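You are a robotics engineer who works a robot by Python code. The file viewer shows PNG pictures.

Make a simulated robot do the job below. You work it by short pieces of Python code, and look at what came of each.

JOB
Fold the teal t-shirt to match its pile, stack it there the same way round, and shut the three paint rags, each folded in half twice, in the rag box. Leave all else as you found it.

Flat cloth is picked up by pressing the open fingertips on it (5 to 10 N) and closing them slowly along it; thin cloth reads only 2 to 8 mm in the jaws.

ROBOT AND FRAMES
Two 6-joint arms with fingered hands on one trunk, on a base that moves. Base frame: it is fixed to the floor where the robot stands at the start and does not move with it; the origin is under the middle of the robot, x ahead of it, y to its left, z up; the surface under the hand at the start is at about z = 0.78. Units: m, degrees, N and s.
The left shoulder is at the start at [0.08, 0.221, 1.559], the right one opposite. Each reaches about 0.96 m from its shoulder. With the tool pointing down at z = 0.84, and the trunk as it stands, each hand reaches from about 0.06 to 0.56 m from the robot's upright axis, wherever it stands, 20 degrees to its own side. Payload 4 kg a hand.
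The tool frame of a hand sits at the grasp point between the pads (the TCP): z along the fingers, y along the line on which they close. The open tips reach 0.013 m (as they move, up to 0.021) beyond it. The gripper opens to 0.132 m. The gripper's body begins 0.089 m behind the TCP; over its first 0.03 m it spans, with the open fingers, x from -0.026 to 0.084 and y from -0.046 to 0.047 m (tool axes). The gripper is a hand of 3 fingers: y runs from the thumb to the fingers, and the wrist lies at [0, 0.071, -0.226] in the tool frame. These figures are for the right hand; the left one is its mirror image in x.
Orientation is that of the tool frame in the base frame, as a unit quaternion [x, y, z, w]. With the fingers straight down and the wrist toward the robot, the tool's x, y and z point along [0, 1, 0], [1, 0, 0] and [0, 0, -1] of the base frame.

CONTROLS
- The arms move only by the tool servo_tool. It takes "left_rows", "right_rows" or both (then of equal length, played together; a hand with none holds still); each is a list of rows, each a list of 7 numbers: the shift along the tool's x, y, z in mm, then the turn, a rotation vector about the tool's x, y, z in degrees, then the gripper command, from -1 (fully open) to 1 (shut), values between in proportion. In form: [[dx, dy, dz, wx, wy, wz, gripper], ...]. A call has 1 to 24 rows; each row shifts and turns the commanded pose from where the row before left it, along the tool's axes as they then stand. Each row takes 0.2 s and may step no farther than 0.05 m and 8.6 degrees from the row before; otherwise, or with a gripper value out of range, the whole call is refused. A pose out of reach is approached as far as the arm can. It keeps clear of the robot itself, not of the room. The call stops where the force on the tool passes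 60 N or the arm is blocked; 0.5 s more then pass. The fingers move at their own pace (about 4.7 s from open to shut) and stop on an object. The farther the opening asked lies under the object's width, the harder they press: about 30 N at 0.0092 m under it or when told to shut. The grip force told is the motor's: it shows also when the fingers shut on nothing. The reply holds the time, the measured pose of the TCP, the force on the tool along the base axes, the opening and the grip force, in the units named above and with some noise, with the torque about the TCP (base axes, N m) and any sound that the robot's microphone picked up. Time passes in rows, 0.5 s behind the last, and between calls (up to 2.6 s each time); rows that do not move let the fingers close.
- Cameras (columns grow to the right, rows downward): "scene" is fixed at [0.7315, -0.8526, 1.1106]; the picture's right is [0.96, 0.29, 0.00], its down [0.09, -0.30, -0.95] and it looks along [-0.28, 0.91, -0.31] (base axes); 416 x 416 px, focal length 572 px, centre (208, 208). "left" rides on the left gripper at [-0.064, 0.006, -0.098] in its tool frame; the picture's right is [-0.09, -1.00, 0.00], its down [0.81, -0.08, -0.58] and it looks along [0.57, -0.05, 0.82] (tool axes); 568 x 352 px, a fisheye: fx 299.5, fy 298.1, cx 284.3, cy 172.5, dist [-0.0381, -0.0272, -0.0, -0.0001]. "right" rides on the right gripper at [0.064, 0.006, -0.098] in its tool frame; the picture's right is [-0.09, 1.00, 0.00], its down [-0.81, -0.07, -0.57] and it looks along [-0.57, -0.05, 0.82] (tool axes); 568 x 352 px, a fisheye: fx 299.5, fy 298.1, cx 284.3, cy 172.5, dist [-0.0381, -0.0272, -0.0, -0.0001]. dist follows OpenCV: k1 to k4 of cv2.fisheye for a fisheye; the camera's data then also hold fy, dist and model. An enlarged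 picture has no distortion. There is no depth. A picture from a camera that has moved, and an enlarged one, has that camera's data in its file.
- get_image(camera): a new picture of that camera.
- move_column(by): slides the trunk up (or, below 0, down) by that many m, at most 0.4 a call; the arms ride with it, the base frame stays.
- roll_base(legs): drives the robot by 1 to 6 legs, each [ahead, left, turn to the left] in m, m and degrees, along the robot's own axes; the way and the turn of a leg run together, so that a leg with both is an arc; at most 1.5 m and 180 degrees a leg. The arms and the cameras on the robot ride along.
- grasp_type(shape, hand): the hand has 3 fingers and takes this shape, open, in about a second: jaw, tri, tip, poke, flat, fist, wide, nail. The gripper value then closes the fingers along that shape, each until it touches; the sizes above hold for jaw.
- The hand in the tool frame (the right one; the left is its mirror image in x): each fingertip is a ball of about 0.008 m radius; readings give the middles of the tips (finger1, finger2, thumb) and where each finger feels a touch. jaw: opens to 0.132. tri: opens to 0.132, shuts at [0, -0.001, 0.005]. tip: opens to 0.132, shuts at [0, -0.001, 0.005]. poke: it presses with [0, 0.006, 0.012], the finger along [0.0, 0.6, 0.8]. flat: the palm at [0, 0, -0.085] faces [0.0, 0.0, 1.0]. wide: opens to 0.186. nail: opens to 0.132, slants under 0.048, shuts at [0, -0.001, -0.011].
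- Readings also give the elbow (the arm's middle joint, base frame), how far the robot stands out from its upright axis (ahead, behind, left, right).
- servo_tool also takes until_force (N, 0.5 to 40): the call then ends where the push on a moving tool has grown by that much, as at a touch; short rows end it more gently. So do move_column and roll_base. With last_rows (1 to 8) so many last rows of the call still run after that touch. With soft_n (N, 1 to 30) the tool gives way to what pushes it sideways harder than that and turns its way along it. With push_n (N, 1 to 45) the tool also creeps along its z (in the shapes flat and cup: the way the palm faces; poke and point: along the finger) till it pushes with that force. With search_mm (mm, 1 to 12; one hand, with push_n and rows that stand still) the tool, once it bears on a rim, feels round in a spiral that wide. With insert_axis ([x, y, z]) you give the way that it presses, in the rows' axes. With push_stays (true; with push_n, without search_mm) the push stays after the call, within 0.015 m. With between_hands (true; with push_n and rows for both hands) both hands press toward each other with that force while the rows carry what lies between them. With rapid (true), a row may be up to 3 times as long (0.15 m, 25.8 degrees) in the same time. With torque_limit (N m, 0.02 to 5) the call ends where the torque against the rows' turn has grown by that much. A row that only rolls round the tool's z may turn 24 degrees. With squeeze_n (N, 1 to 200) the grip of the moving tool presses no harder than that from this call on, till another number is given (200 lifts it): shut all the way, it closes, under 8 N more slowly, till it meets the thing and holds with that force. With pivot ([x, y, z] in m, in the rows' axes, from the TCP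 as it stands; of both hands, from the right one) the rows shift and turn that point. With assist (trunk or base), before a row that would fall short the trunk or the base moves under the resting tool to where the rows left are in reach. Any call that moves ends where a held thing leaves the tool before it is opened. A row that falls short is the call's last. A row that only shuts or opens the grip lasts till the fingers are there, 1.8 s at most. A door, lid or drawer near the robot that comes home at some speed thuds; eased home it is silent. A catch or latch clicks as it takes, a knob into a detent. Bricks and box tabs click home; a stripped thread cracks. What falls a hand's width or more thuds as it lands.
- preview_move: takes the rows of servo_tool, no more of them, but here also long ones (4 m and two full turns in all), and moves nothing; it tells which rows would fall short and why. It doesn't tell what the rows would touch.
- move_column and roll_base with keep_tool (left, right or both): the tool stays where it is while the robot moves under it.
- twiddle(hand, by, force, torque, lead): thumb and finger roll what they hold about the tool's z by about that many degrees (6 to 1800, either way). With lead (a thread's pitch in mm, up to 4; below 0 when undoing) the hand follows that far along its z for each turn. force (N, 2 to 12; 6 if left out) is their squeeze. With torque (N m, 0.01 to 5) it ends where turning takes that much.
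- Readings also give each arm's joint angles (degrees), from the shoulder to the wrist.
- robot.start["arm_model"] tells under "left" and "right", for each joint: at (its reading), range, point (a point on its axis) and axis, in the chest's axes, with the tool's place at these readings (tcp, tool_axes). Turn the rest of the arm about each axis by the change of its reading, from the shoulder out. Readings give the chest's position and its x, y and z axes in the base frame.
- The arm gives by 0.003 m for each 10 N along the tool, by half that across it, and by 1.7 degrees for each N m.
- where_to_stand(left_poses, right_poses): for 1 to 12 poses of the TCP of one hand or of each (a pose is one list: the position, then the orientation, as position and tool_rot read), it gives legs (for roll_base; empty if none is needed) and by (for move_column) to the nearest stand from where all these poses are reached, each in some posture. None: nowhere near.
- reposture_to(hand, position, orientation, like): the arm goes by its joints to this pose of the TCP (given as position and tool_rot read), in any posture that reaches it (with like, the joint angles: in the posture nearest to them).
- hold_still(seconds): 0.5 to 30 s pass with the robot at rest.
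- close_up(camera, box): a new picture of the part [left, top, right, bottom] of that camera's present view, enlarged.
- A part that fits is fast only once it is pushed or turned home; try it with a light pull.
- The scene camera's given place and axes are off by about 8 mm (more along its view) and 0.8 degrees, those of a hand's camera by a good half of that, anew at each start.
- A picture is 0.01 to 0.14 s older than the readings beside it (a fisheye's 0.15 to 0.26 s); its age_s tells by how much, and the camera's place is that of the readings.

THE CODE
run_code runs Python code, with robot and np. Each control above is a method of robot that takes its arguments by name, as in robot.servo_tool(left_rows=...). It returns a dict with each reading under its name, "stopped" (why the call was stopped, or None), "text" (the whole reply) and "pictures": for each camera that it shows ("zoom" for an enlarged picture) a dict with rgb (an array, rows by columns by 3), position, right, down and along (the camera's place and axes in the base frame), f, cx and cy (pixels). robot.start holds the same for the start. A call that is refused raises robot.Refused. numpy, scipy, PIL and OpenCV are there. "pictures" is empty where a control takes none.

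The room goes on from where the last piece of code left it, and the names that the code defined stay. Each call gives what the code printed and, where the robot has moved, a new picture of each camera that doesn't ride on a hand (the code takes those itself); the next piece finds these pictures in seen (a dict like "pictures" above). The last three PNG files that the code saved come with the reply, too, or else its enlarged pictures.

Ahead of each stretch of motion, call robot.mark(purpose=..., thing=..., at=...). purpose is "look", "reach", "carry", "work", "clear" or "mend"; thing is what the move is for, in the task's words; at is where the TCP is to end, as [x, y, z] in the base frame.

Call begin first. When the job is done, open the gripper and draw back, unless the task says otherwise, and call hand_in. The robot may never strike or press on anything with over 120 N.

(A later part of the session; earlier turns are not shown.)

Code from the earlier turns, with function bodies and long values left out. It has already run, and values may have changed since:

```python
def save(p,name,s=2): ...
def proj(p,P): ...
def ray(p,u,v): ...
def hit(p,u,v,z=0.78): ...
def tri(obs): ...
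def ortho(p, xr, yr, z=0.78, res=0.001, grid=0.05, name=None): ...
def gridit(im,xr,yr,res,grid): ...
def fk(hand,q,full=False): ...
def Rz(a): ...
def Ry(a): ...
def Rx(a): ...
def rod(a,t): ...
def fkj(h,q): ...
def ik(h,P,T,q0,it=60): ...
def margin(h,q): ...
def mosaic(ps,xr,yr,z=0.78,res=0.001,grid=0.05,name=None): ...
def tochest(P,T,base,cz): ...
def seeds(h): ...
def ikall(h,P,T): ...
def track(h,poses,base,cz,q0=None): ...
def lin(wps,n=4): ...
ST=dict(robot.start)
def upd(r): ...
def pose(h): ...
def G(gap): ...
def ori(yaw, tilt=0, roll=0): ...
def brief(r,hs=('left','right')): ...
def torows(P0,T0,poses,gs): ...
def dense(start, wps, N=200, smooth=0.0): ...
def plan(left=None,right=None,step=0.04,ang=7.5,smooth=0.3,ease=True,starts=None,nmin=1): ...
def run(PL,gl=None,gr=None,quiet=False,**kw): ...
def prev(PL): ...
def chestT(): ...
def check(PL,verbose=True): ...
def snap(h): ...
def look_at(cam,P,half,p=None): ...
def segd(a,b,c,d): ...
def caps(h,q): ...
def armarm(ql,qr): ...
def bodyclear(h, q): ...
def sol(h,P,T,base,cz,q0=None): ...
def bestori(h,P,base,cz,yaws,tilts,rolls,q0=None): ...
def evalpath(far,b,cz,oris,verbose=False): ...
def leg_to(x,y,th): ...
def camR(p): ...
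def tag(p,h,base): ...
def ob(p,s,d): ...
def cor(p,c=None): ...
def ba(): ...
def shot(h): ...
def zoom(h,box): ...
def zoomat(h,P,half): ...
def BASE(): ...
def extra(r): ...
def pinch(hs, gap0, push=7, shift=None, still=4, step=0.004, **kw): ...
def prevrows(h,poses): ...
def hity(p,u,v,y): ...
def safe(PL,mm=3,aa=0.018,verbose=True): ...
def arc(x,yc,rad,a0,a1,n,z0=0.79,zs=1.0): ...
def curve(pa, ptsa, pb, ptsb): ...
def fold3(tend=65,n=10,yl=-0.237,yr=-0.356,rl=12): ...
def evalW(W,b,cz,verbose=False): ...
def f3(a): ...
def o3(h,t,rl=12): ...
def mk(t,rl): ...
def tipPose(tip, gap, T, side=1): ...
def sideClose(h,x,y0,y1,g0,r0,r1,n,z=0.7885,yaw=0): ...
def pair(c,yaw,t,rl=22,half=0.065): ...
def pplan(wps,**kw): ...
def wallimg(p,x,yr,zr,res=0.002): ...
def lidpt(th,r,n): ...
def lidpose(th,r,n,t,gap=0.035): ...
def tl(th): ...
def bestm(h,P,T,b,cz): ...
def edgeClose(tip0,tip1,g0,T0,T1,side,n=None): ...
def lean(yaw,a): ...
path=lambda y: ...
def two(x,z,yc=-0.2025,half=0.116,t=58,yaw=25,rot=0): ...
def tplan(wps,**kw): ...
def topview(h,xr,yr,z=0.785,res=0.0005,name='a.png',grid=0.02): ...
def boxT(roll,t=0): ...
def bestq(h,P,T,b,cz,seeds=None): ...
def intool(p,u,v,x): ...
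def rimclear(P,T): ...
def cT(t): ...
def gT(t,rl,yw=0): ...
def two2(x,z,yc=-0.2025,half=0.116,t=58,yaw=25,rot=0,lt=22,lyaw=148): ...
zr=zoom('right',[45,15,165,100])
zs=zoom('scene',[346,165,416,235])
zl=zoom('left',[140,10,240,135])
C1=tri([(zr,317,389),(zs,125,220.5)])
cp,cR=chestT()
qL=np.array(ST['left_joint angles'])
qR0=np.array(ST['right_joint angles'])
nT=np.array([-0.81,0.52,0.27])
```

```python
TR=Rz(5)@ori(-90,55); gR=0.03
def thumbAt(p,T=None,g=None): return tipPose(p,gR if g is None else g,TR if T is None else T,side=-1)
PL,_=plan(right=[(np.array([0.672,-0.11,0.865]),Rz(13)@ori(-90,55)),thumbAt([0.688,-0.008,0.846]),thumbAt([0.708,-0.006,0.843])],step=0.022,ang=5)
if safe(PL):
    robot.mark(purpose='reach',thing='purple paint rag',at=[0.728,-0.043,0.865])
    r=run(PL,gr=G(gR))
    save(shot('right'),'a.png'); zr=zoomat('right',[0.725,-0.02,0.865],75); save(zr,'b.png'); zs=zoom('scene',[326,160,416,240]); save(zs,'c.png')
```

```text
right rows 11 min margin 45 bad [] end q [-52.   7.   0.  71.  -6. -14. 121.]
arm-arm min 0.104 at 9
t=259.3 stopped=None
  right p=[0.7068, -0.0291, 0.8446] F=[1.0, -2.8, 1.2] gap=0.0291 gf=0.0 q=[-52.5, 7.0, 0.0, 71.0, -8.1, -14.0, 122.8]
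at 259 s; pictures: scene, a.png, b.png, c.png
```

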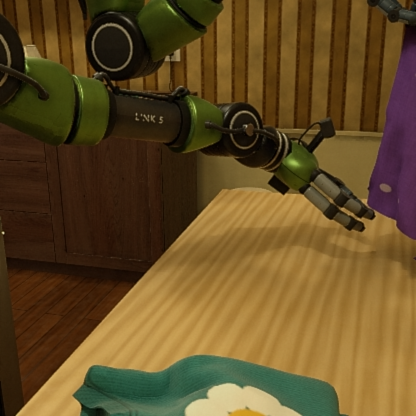

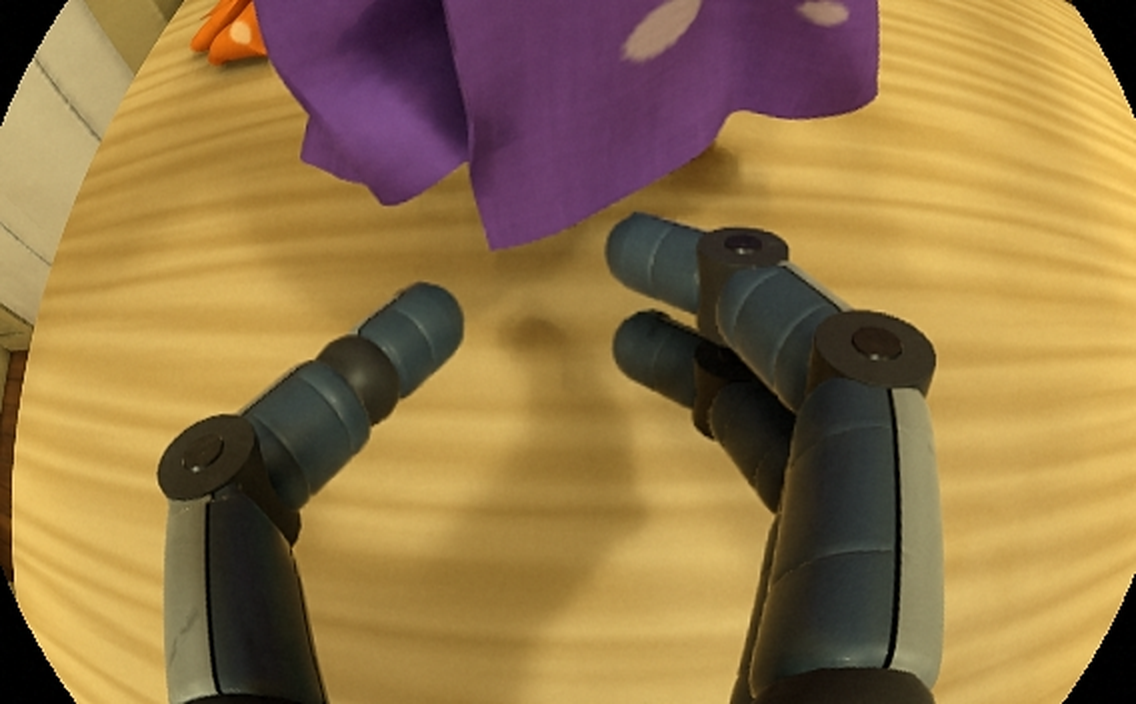

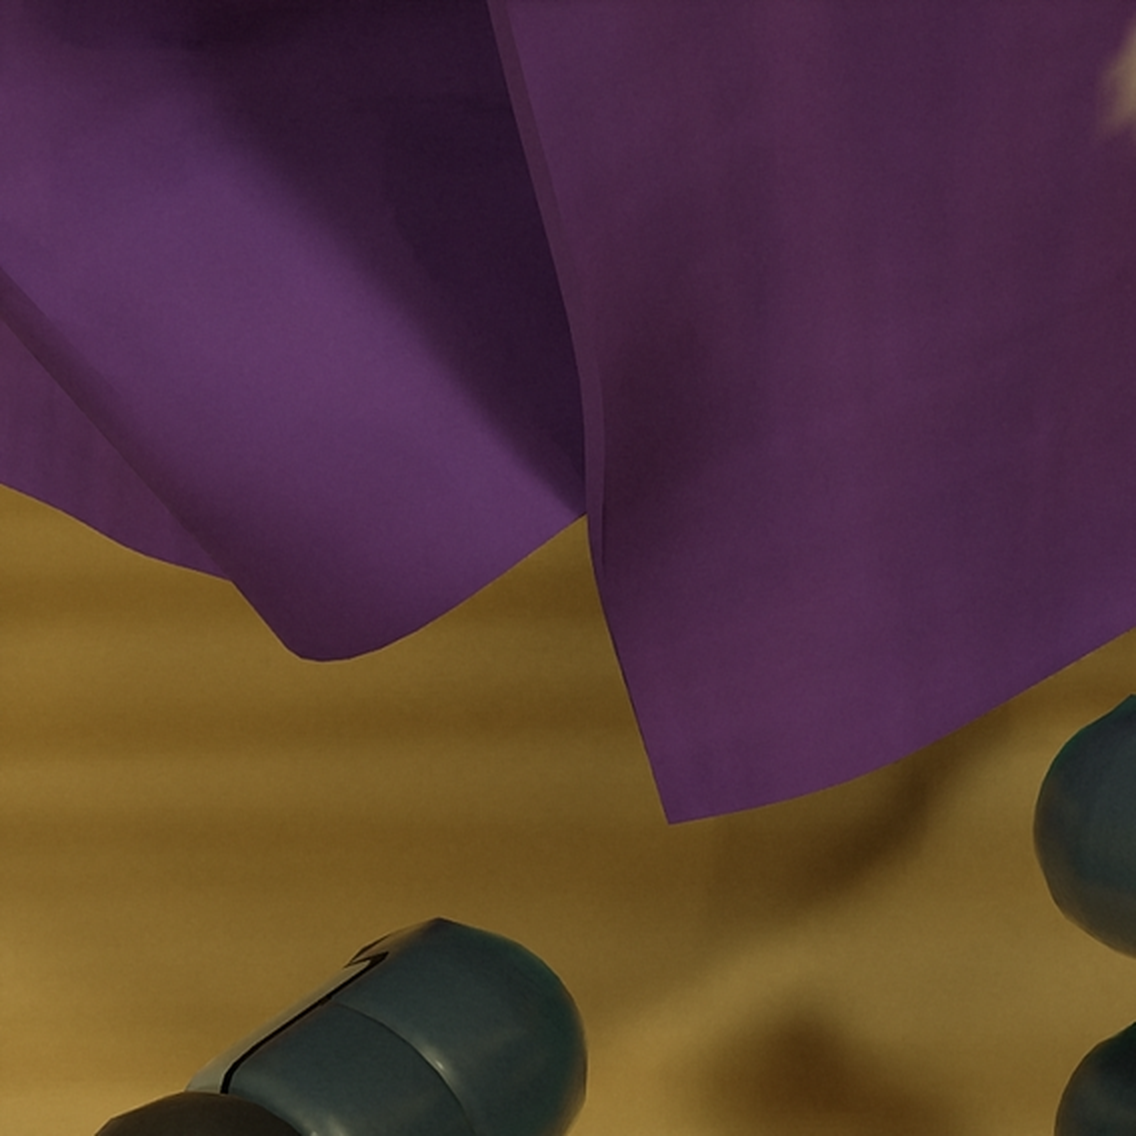

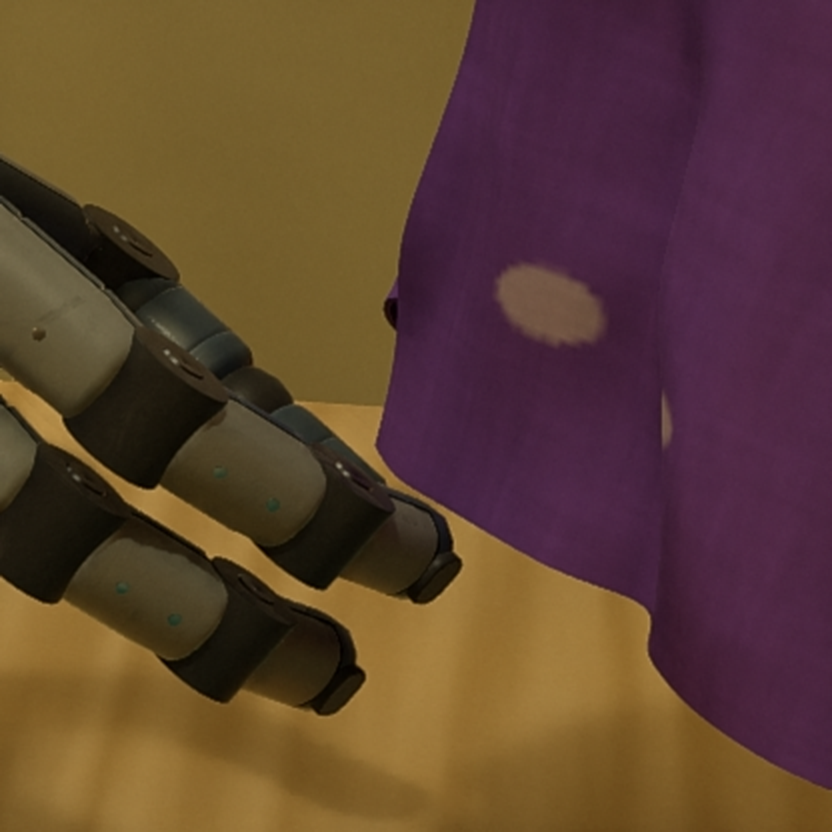

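```python
print('corner',tri([(zr,334,411.5),(zs,188.5,221.5)]))
print('tube',tri([(zr,160,330),(zs,193,161)]))
print('lower edge'); _=curve(zr,[(380,403),(450,377),(510,345),(565,316)],zs,[(188.5,221.5),(193,231),(203,239),(240,262),(280,284),(320,300)])
print('side edge'); _=curve(zr,[(315,350),(298,280),(293,200),(270,100),(245,2)],zs,[(188.5,221.5),(195,185),(199,150),(201,120),(210,85),(225,45),(237,2)])
print('other hem',[hit(zr,u,v,z).round(3) for u,v,z in [(292,257,0.877),(292,257,0.885)]])
print(pose('right')[0]+pose('right')[1]@np.array(ST['right_fingertips'][2]))
```

```text
corner (array([ 0.7169, -0.0217,  0.8572]), [0.0009566768592351066, 0.0009566768592352953])
tube (array([ 0.7168, -0.0071,  0.8735]), [0.0014100215280335874, 0.0014100215280336333])
lower edge
[ 0.722  -0.0258  0.852 ] 0.0
[ 0.725  -0.0345  0.8531] 0.0
[ 0.7298 -0.0418  0.8526] 0.0001
[ 0.7338 -0.0487  0.8528] 0.0
side edge
[ 0.7174 -0.0222  0.871 ] 0.0001
[ 0.7176 -0.023   0.8823] 0.0001
[ 0.7179 -0.0249  0.8921] 0.0001
[ 0.7192 -0.0252  0.9014] 0.0002
[ 0.721  -0.0251  0.9078] 0.0
other hem [array([ 0.724, -0.021,  0.877]), array([ 0.718, -0.023,  0.885])]
[ 0.7079 -0.0054  0.8424]
at 259 s; pictures: none, as the robot has not moved
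```

```python
PL,_=plan(right=[thumbAt([0.727,-0.018,0.847]),thumbAt([0.7335,-0.027,0.861])],step=0.008)
cl,gs=edgeClose([0.7335,-0.027,0.861],[0.7345,-0.031,0.862],gR,TR,TR,-1)
full={'right':PL['right']+cl+[cl[-1]]*2}; g=[G(gR)]*len(PL['right'])+gs+[1,1]
if safe(full):
    robot.mark(purpose='reach',thing='purple paint rag',at=[float(a) for a in cl[-1][0]])
    r=run(full,gr=g); print(ST['right_fingertips'])
    save(shot('right'),'a.png'); zr=zoom('right',[200,70,350,220]); save(zr,'b.png'); zs=zoom('scene',[326,160,416,240]); save(zs,'c.png')
```

```text
right rows 16 min margin 53 bad [] end q [-48.   7.   0.  74.   7. -17. 107.]
arm-arm min 0.111 at 0
t=263.6 stopped=None
  right p=[0.7317, -0.0404, 0.8637] F=[1.2, -2.9, 1.2] gap=0.005 gf=29.8 q=[-48.8, 7.2, 0.0, 74.0, 4.6, -17.2, 108.8]
[[0.0122, 0.0057, 0.0038], [-0.0126, 0.0014, 0.0012], [-0.0004, -0.0016, -0.0022]]
at 264 s; pictures: scene, a.png, b.png, c.png
```

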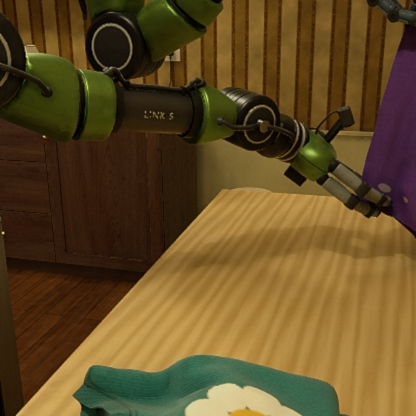

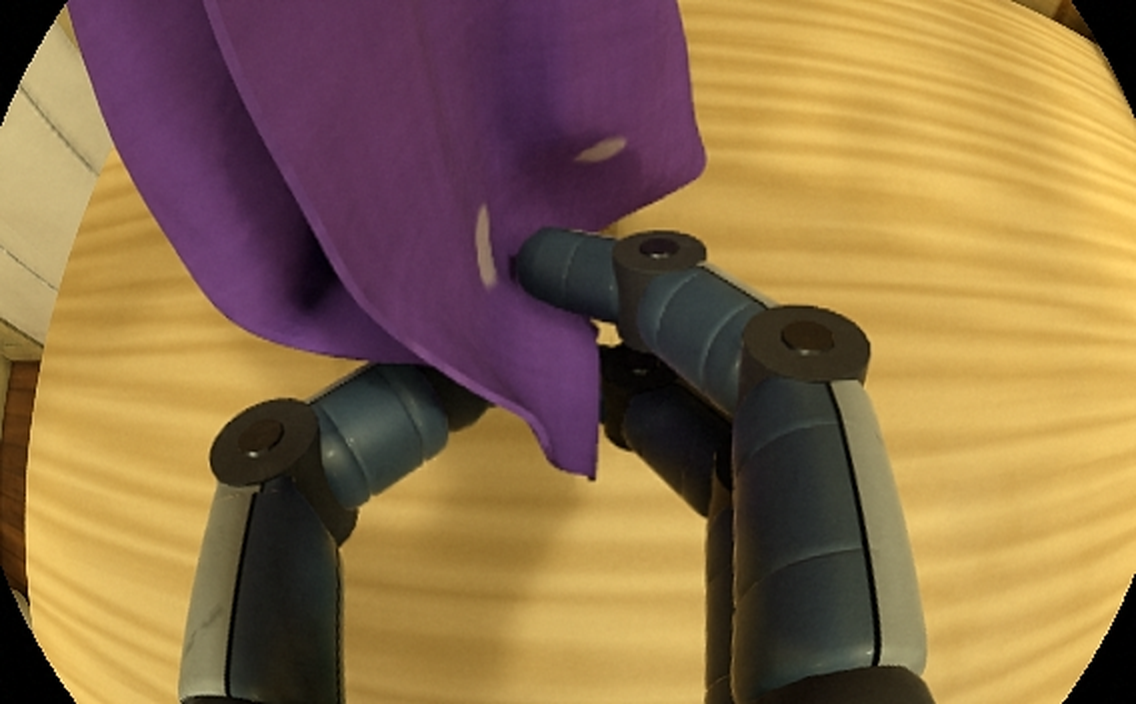

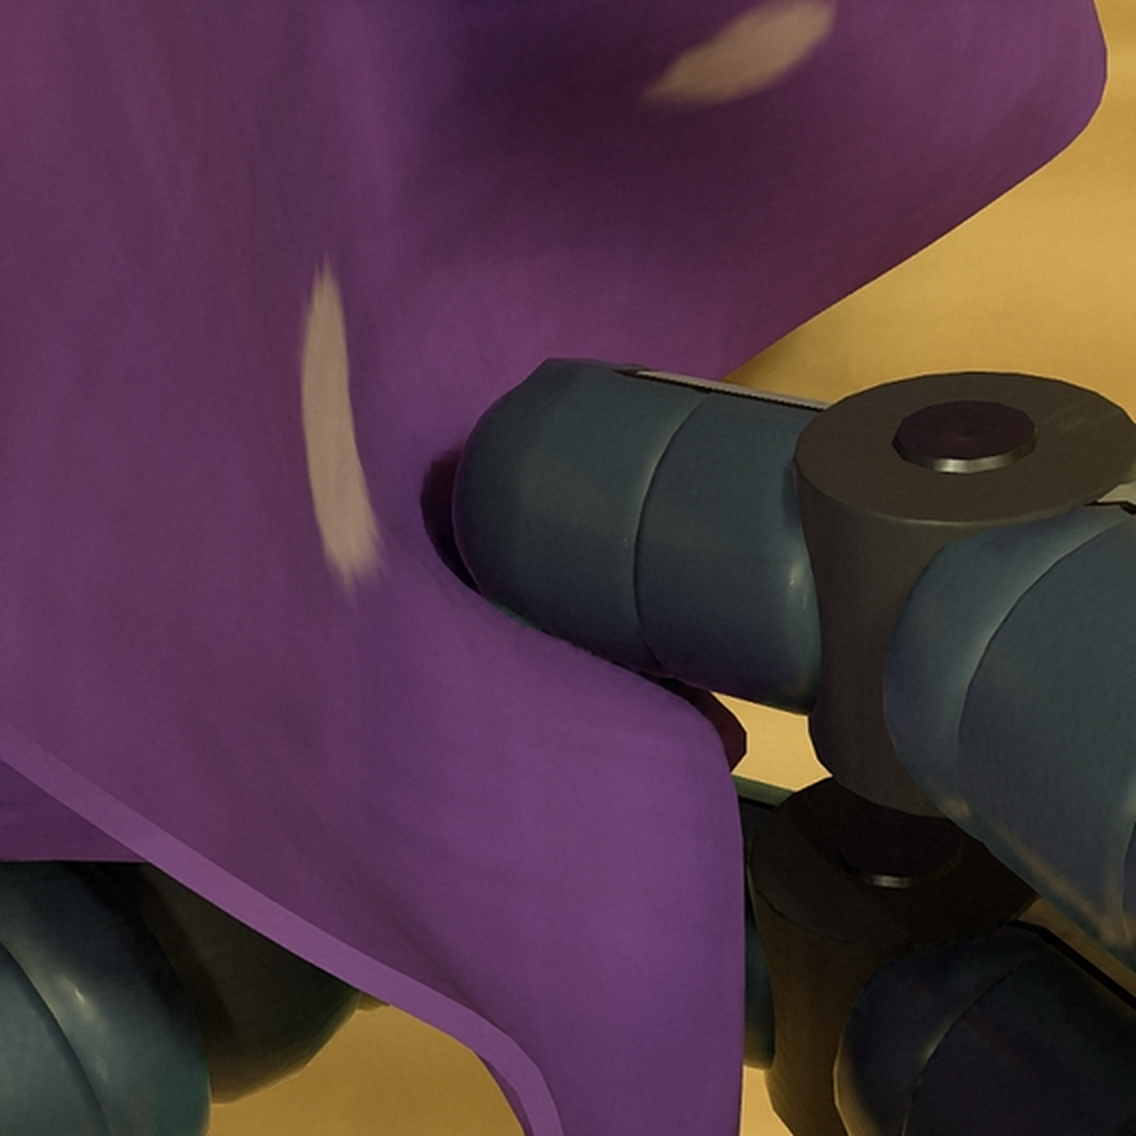

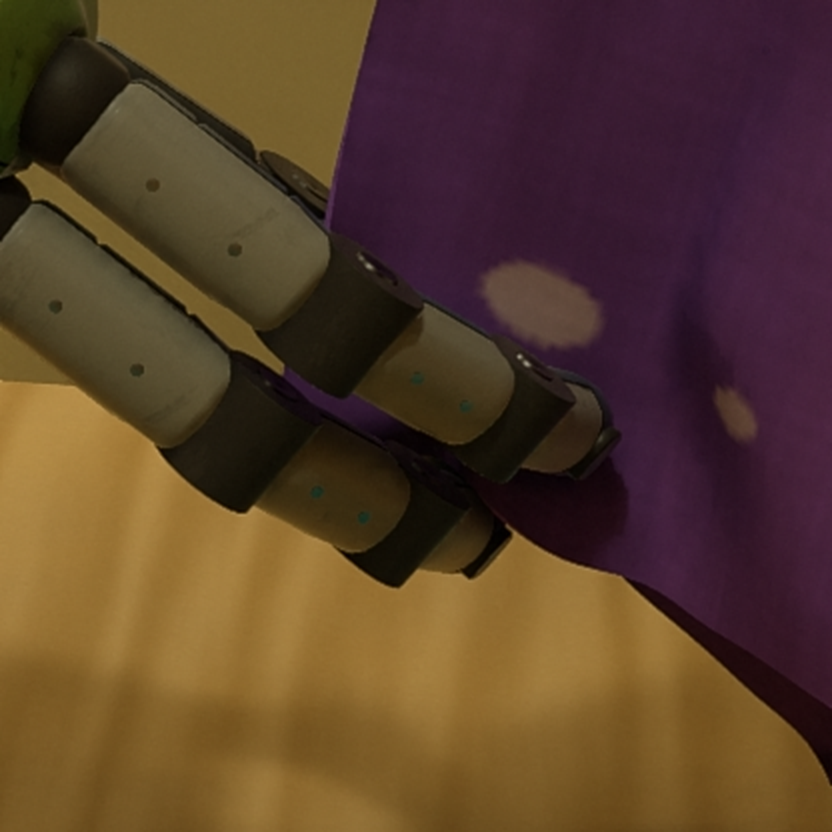

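```python
wE=two2(0.72,1.08,half=0.118)
PL,_=plan(left=[(np.array([0.745,-0.06,1.108]),ori(151,24)),(np.array([0.73,-0.075,1.092]),ori(150,23)),wE[0]],
          right=[(np.array([0.722,-0.15,0.895]),Rz(8)@ori(-80,55)),(np.array([0.72,-0.265,0.975]),ori(-52,57)),wE[1]],step=0.022,ang=6)
print('dist',np.round([np.linalg.norm(a[0]-b[0]) for a,b in zip(PL['left'],PL['right'])],3))
if safe(PL):
    robot.mark(purpose='work',thing='purple paint rag',at=[float(a) for a in wE[1][0]])
    r=run(PL)
```

```text
dist [0.252 0.245 0.239 0.235 0.232 0.228 0.223 0.219 0.217 0.217 0.218 0.219 0.22  0.22  0.222 0.226 0.232 0.236]
left rows 18 min margin 14 bad [] end q [ -9.  -2.   0. 132.  13. -72. 155.]
right rows 18 min margin 12 bad [] end q [ -17.   -5.    0.  133.    9. -103.   38.]
arm-arm min 0.113 at 7
t=268.8 stopped=None
  left p=[0.7196, -0.0855, 1.0799] F=[1.1, 0.1, 0.2] gap=0.0 gf=30.1 q=[-9.3, -2.7, 0.0, 133.2, 12.9, -72.1, 155.3]
  right p=[0.7219, -0.3213, 1.0792] F=[1.4, -3.1, 0.6] gap=0.0032 gf=30.1 q=[-17.3, -4.7, 0.0, 132.8, 9.4, -104.0, 38.6]
at 269 s; pictures: scene
```

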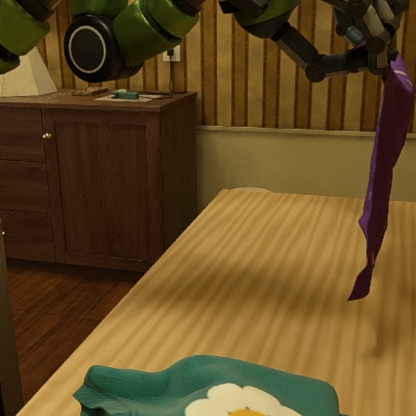

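```python
save(shot('left'),'a.png'); save(shot('right'),'b.png'); zs=zoom('scene',[150,10,416,340]); save(zs,'c.png')
```

```text
at 270 s; pictures: a.png, b.png, c.png
```

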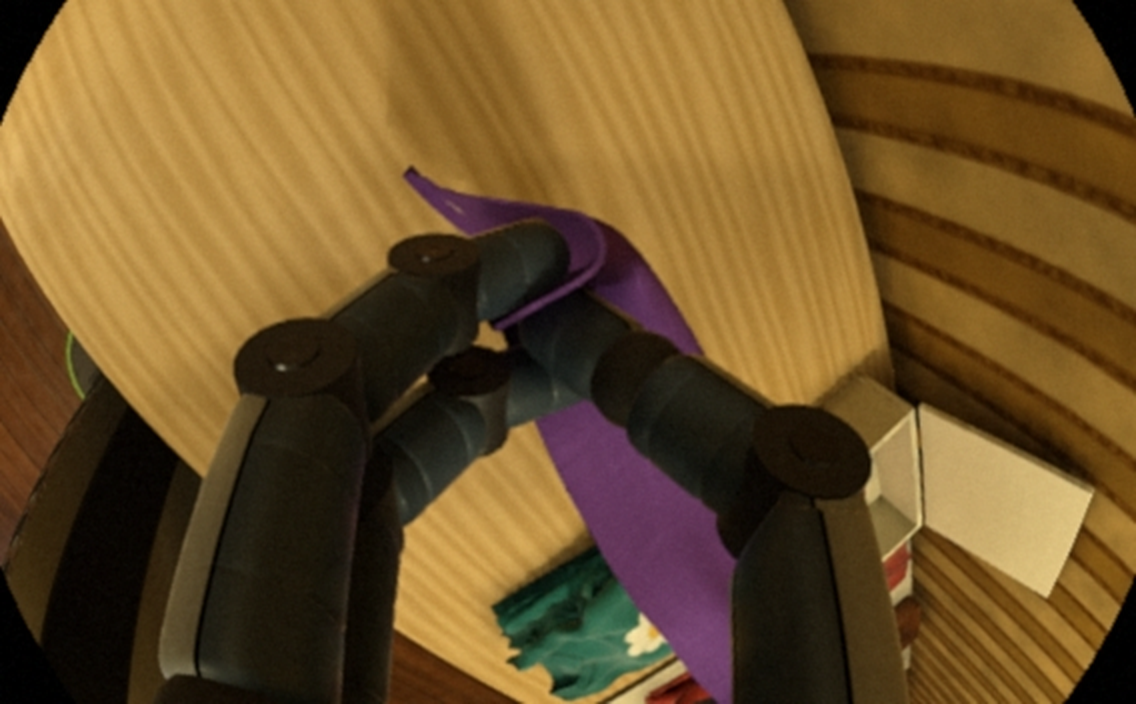

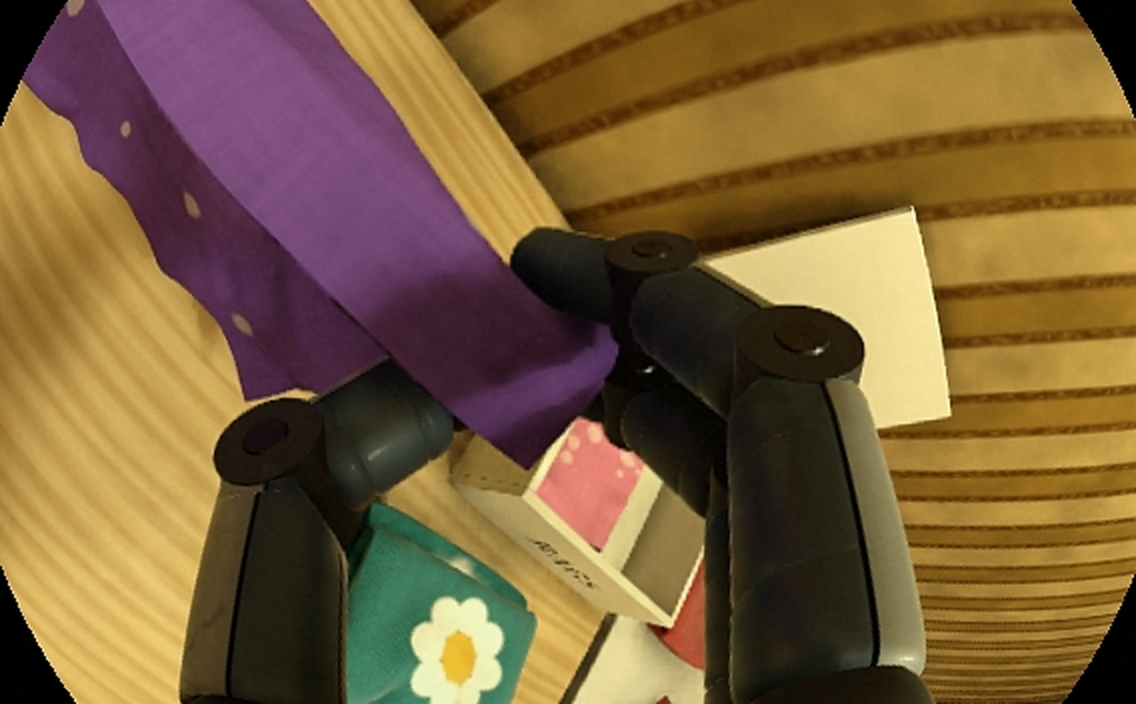

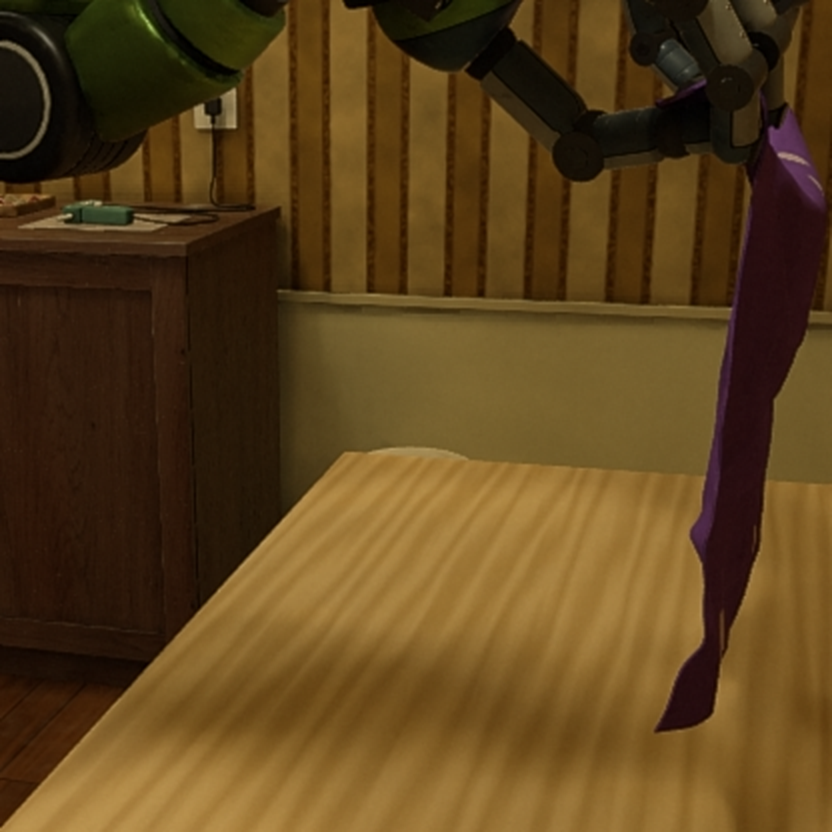

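```python
pl=shot('left'); pr=shot('right')
print('bottom right',tri([(zs,328.5,365),(pr,123,199)]))
print('bottom left',tri([(zs,346,266),(pl,204,86)]))
print('top right corner',tri([(zs,328,52),(pr,264.5,234)]))
P0,T0=pose('left'); print('left pinch',P0+T0@np.array([-0.006,0.003,0.004])); P0,T0=pose('right'); print('right pinch',P0+T0@np.array([0.006,0.002,0.001]))
w=ray(pl,247,163.5); o=np.array(pl['position']); Pp=pose('left')[0]+pose('left')[1]@np.array([-0.006,0.003,0.004])
for d in (0.085,0.09,0.095,0.10,0.105): print(d,(o+w*d).round(3),np.linalg.norm(o+w*d-Pp).round(3))
```

```text
bottom right (array([ 0.7119, -0.3384,  0.8553]), [0.0004205083391846087, 0.00042050833918466955])
bottom left (array([ 0.7105, -0.0775,  0.8471]), [0.0003127852891757714, 0.0003127852891757689])
top right corner (array([ 0.6973, -0.3332,  1.0871]), [0.0004351494348114899, 0.0004351494348114766])
left pinch [ 0.7217 -0.0788  1.0764]
right pinch [ 0.7251 -0.3167  1.0823]
0.085 [ 0.708 -0.064  1.103] 0.033
0.09 [ 0.708 -0.066  1.098] 0.029
0.095 [ 0.708 -0.068  1.094] 0.024
0.1 [ 0.708 -0.07   1.089] 0.021
0.105 [ 0.708 -0.073  1.085] 0.017
at 270 s; pictures: none, as the robot has not moved
```

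```python
H=0.118
PL=tplan([two2(0.68,1.026,half=H),two2(0.735,0.994,half=H),two2(0.828,0.898,half=H)],smooth=0.3,step=0.014)
if safe(PL):
    robot.mark(purpose='work',thing='purple paint rag',at=[0.828,-0.32,0.898])
    r=run(PL)
    pl=shot('left'); save(pl,'a.png'); pr=shot('right'); save(pr,'b.png'); zs=zoom('scene',[256,210,416,370]); save(zs,'c.png')
```

```text
left rows 20 min margin 14 bad [] end q [ -7.   5.   0.  92.  22. -41. 141.]
right rows 20 min margin 12 bad [] end q [-13.   3.   0.  92.  12. -72.  28.]
arm-arm min 0.132 at 0
t=274.4 stopped=None
  left p=[0.8273, -0.0838, 0.8977] F=[0.5, -0.3, 0.3] gap=0.0 gf=29.7 q=[-6.7, 4.5, 0.0, 92.8, 22.3, -41.0, 140.8]
  right p=[0.8287, -0.32, 0.8986] F=[1.2, -3.4, 0.7] gap=0.0032 gf=30.1 q=[-12.9, 3.0, 0.0, 92.6, 11.5, -72.3, 28.7]
at 274 s; pictures: scene, a.png, b.png, c.png
```

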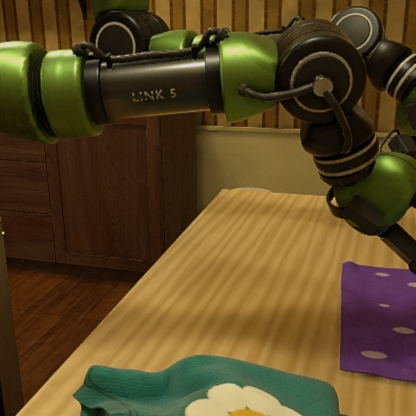

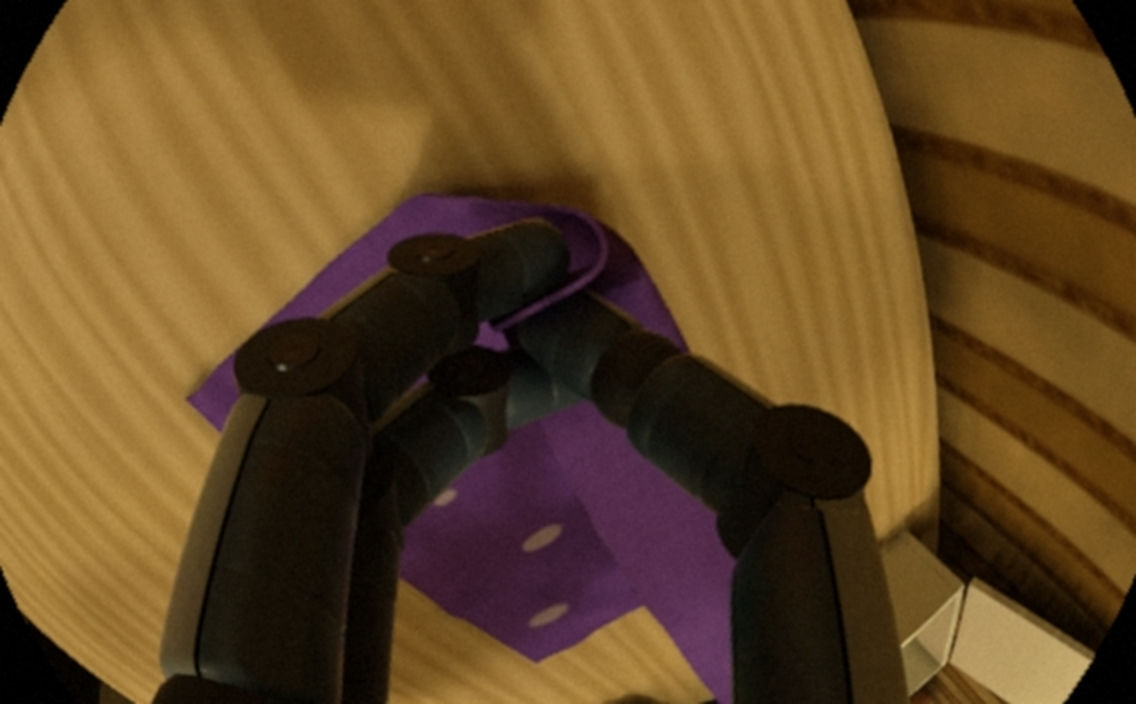

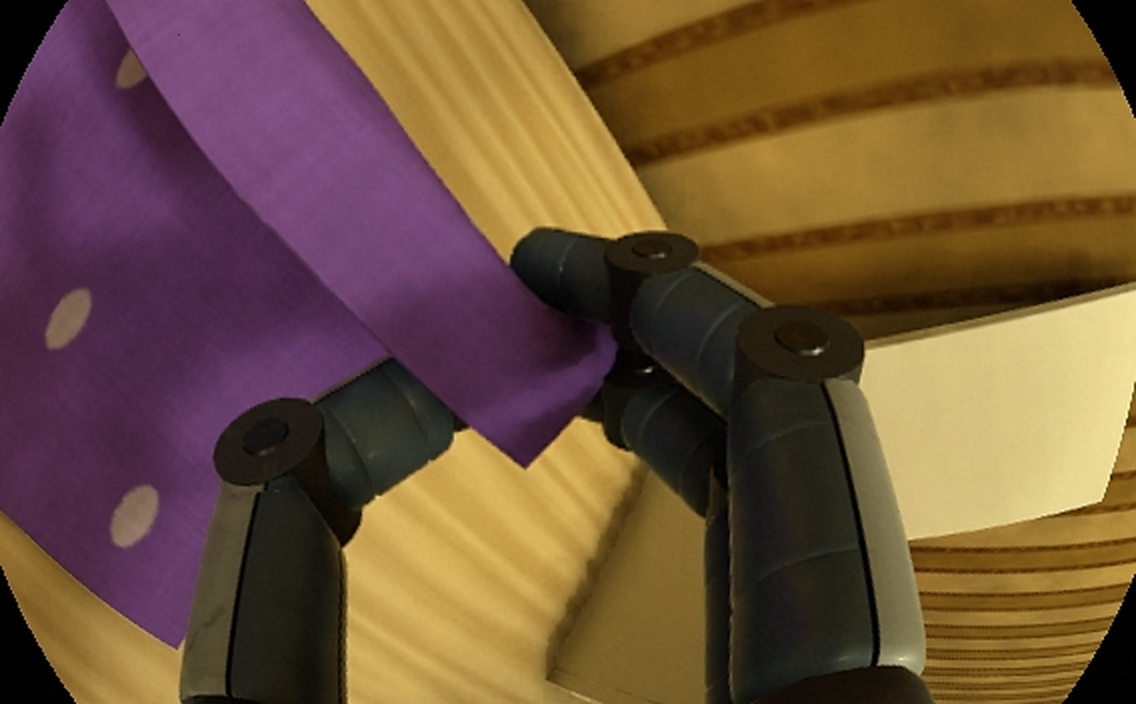

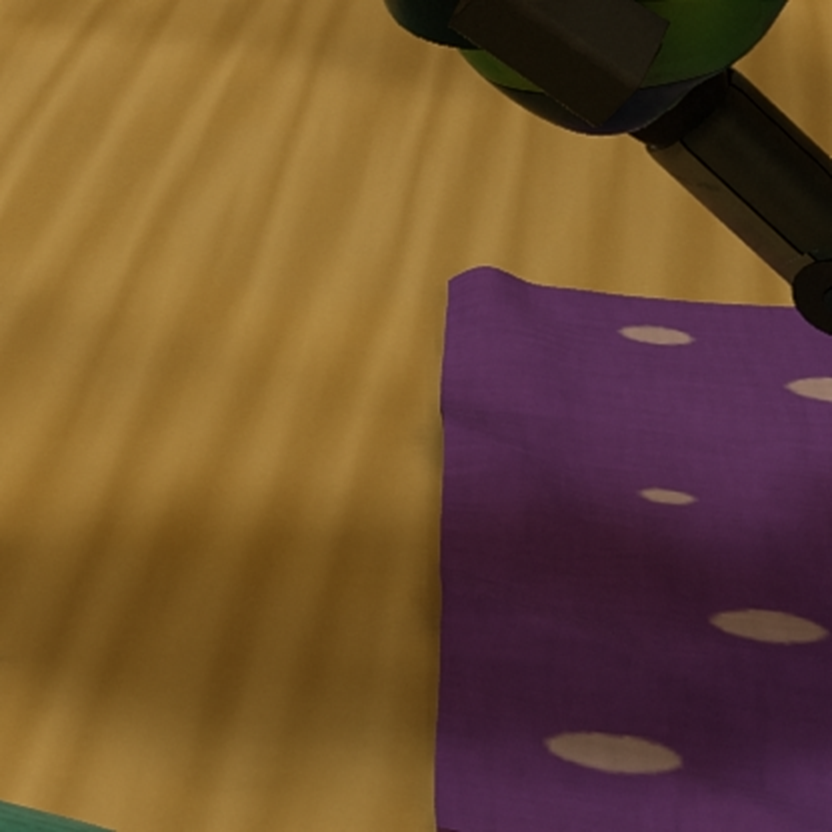

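```python
ps=shot('scene')
print('left corner',tri([(pl,94,199.5),(zs,224,140)]),hit(pl,94,199.5,0.782),hit(zs,224,140,0.782))
print('right corner',tri([(pl,268.5,330.5),(pr,89,325)]),hit(pr,89,325,0.782),hit(pl,268.5,330.5,0.782),hit(ps,340.5,369.5,0.782))
print('left side',[hit(pl,u/2,v/2,0.782).round(3) for u,v in [(240,340),(330,262),(415,197)]])
print('right side',[hit(pl,u/2,v/2,0.782).round(3) for u,v in [(590,635),(643,606)]],hit(ps,410,381,0.782))
for h in ('left','right'):
    P0,T0=pose(h); print(h,[(P0+T0@np.array(t)).round(3) for t in ST[h+'_fingertips']])
```

```text
left corner (array([ 0.6899, -0.0773,  0.7799]), [9.097055513072552e-05, 9.097055513057305e-05]) [ 0.6912 -0.0768  0.782 ] [ 0.6901 -0.082   0.782 ]
right corner (array([ 0.7083, -0.348 ,  0.7756]), [0.00010932175135424504, 0.0001093217513542254]) [ 0.7102 -0.3456  0.782 ] [ 0.7114 -0.3387  0.782 ] [ 0.7105 -0.3467  0.782 ]
left side [array([ 0.728, -0.072,  0.782]), array([ 0.776, -0.069,  0.782]), array([ 0.815, -0.067,  0.782])]
right side [array([ 0.749, -0.343,  0.782]), array([ 0.788, -0.347,  0.782])] [ 0.776  -0.3476  0.782 ]
left [array([ 0.829, -0.07 ,  0.891]), array([ 0.824, -0.095,  0.893]), array([ 0.828, -0.084,  0.896])]
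right [array([ 0.835, -0.31 ,  0.904]), array([ 0.828, -0.331,  0.894]), array([ 0.828, -0.32 ,  0.9  ])]
at 274 s; pictures: none, as the robot has not moved
```

```python
W=[two2(0.792,0.879,-0.206,H,52,25,2.5,24,146),two2(0.750,0.841,-0.211,H,42,25,5.5,27,144),two2(0.7265,0.809,-0.2145,0.119,32,25,7.5,29,138)]
print(W[-1][0][0],W[-1][1][0])
PL=tplan(W,smooth=0.3,step=0.011)
if safe(PL):
    robot.mark(purpose='work',thing='purple paint rag',at=[float(a) for a in W[-1][1][0]])
    r=run(PL)
    pl=shot('left'); save(pl,'a.png'); pr=shot('right'); save(pr,'b.png'); zs=zoom('scene',[276,240,416,390]); save(zs,'c.png')
```

```text
[ 0.711  -0.0965  0.809 ] [ 0.742  -0.3325  0.809 ]
left rows 15 min margin 27 bad [] end q [-15. -13.   0.  93.  20. -17. 136.]
right rows 15 min margin 22 bad [] end q [-10.   5.   0.  84.  16. -93.  23.]
arm-arm min 0.122 at 12
t=278.1 stopped=None
  left p=[0.7109, -0.0966, 0.8089] F=[1.3, -0.1, 0.0] gap=0.0 gf=29.8 q=[-14.8, -13.2, 0.0, 93.5, 19.2, -17.4, 137.6]
  right p=[0.7426, -0.3325, 0.8086] F=[0.2, -1.6, 0.5] gap=0.0029 gf=30.0 q=[-9.9, 4.3, 0.0, 84.5, 15.9, -92.8, 23.3]
at 278 s; pictures: scene, a.png, b.png, c.png
```

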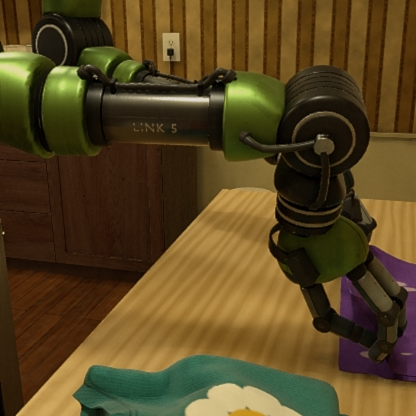

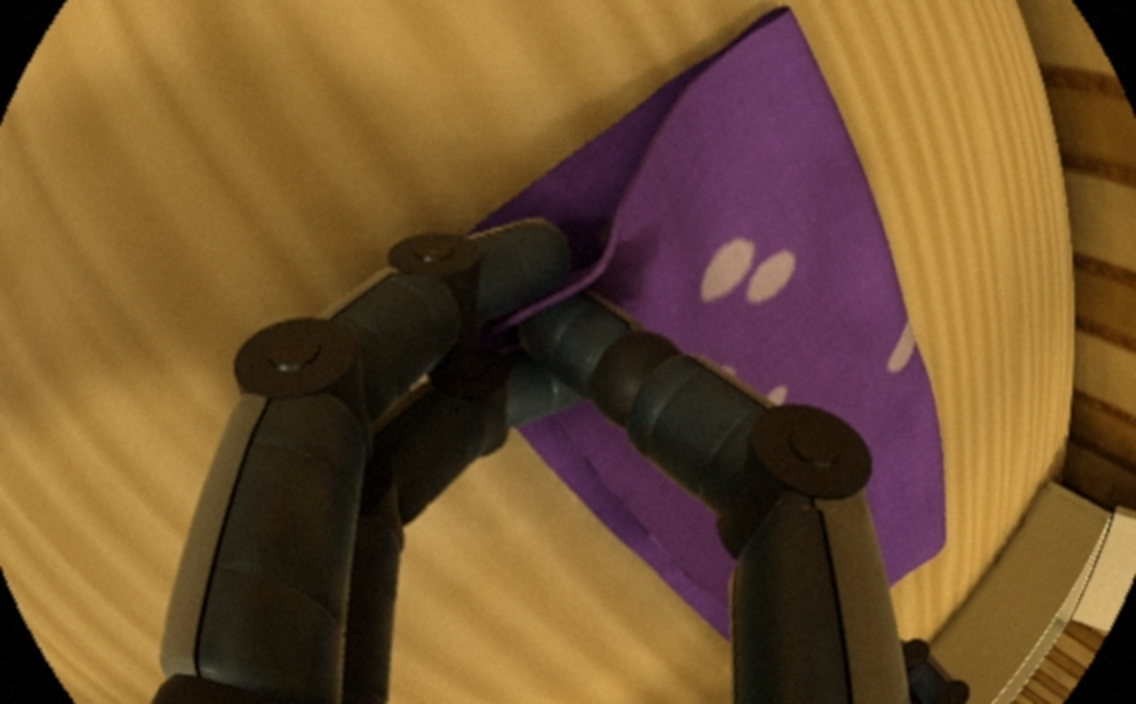

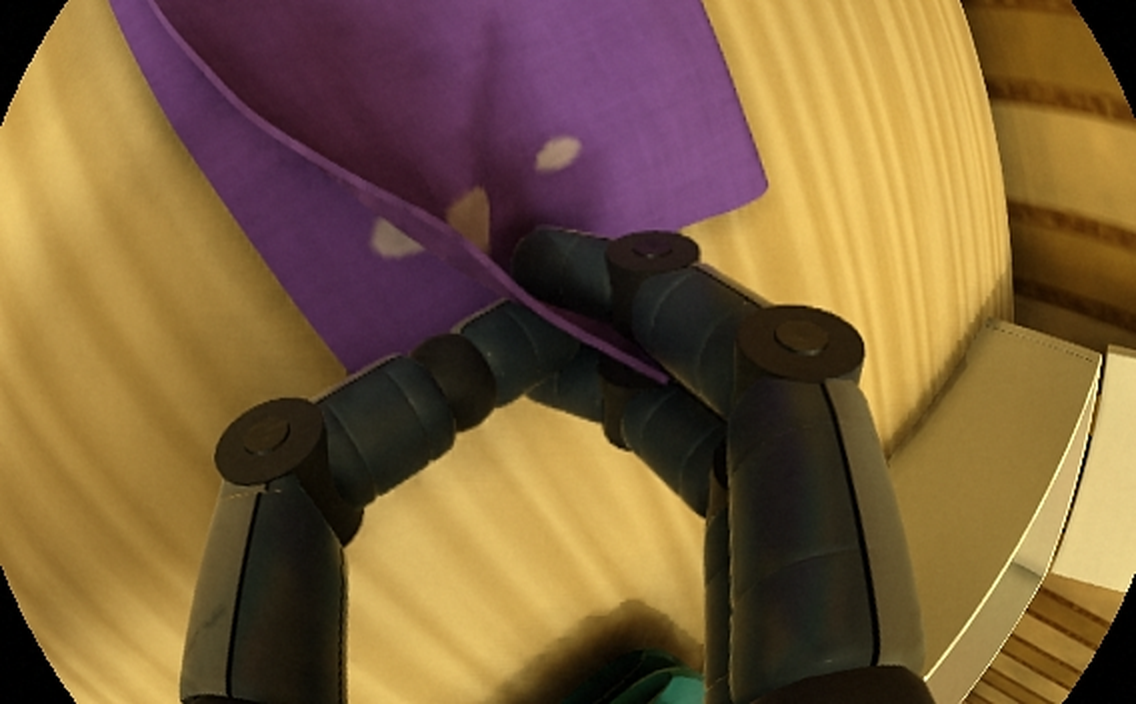

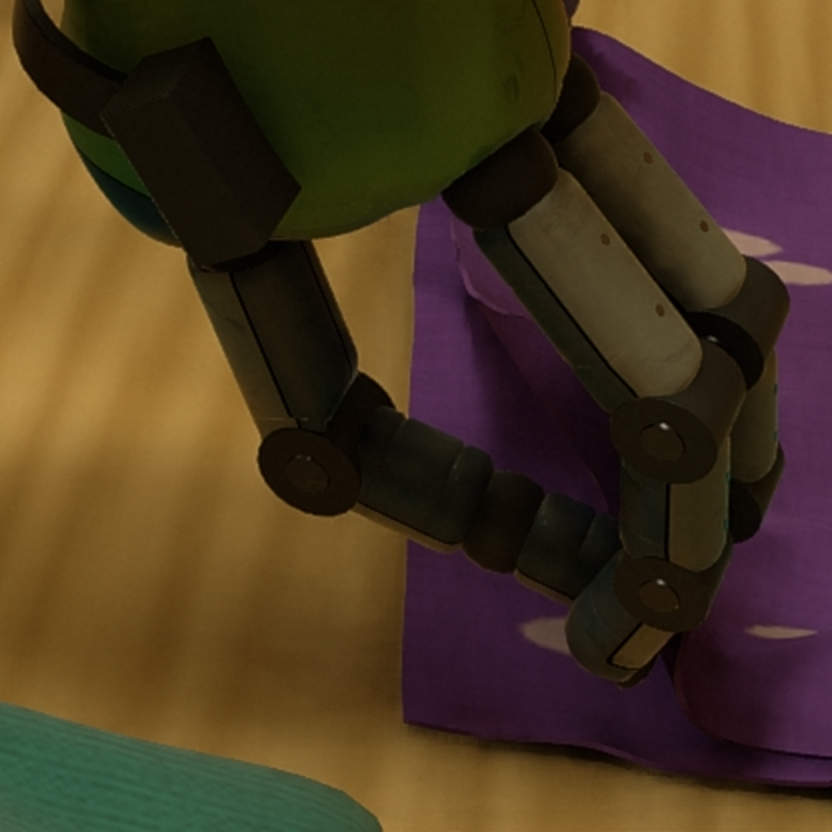

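```python
fl=hit(pl,393.5,4.5,0.787); fr=hit(pr,383.5,94,0.787); print('fold',fl,fr,hit(pl,472,272,0.787),'tri',tri([(pl,472,272),(pr,383.5,94)]))
br=hit(zs,202,361,0.782); print('bottom right',br, 'near edge',hit(pr,172,185,0.782),hit(pr,56,1,0.782),hit(pl,256,215,0.782),hit(pl,364,319,0.782))
print('bottom lengths',np.linalg.norm(fl[:2]-[0.690,-0.078]),np.linalg.norm(fr[:2]-br[:2]))
P0,T0=pose('right'); print([(P0+T0@np.array(t)).round(3) for t in ST['right_fingertips']])
print('top edge',tri([(zs,234,147),(pr,110,42)]))
o=np.array(pr['position']); w=ray(pr,334,190)
for d in (0.075,0.08,0.085,0.09): print((o+w*d).round(3))
```

```text
fold [ 0.8192 -0.0678  0.787 ] [ 0.833  -0.3487  0.787 ] [ 0.8287 -0.3559  0.787 ] tri (array([ 0.8255, -0.3454,  0.7924]), [0.0018667148826654516, 0.0018667148826651875])
bottom right [ 0.7091 -0.3483  0.782 ] near edge [ 0.7061 -0.327   0.782 ] [ 0.6993 -0.2179  0.782 ] [ 0.6901 -0.1208  0.782 ] [ 0.7014 -0.2601  0.782 ]
bottom lengths 0.12959936291836555 0.12395203480331571
[array([ 0.751, -0.323,  0.811]), array([ 0.741, -0.344,  0.804]), array([ 0.742, -0.333,  0.811])]
top edge (array([ 0.7134, -0.2658,  0.8274]), [0.0017552416706059838, 0.001755241670605764])
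[ 0.742 -0.327  0.858]
[ 0.744 -0.33   0.854]
[ 0.746 -0.332  0.85 ]
[ 0.748 -0.335  0.847]
at 278 s; pictures: none, as the robot has not moved
```

```python
(Pl,Tl),(Pr,Tr)=pose('left'),pose('right')
rel={'left':[(Pl+np.array([-0.001*k,0,0.0015*k]),Tl) for k in range(1,7)],'right':[(Pr+np.array([-0.001*k,0,0.0015*k]),Tr) for k in range(1,7)]}
PL2,_=plan(left=[(np.array([0.685,-0.085,0.87]),Rz(5)@ori(135,26)),(np.array([0.72,0.0,0.93]),ori(112,32)),(np.array([0.79,0.09,0.93]),ori(90,42))],
           right=[(np.array([0.715,-0.335,0.87]),Rz(5)@ori(-32,30)),(np.array([0.735,-0.28,0.915]),ori(-60,24)),(np.array([0.77,-0.215,0.92]),ori(-86,20))],step=0.028,ang=7,starts={'left':rel['left'][-1],'right':rel['right'][-1]})
PL={h:rel[h]+PL2[h] for h in rel}; N=len(PL['left'])
gs=[G(g) for g in (0.008,0.014,0.02,0.026,0.032,0.038)]+[G(0.04)]*(N-6)
if safe(PL):
    robot.mark(purpose='clear',thing='purple paint rag',at=[0.77,-0.215,0.92])
    r=run(PL,gl=gs,gr=gs)
    _=topview('right',(0.64,0.90),(-0.40,-0.02),z=0.785,res=0.0004,name='a.png'); save(shot('left'),'b.png'); zs=zoom('scene',[276,240,416,390]); save(zs,'c.png')
```

```text
left rows 18 min margin 31 bad [] end q [ 23.   2.   0.  97.  53. -84.  52.]
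right rows 18 min margin 13 bad [] end q [-20.  11.   0.  93.  33. -76.  99.]
arm-arm min 0.121 at 5
t=282.8 stopped=None
  left p=[0.7909, 0.0905, 0.9297] F=[1.6, -0.7, 0.3] gap=0.0398 gf=0.1 q=[23.9, 2.1, 0.0, 97.6, 53.6, -84.0, 51.5]
  right p=[0.7698, -0.2137, 0.9202] F=[0.4, -1.6, 0.6] gap=0.0389 gf=0.0 q=[-20.4, 10.3, 0.0, 93.8, 32.7, -76.3, 99.2]
at 283 s; pictures: scene, a.png, b.png, c.png
```

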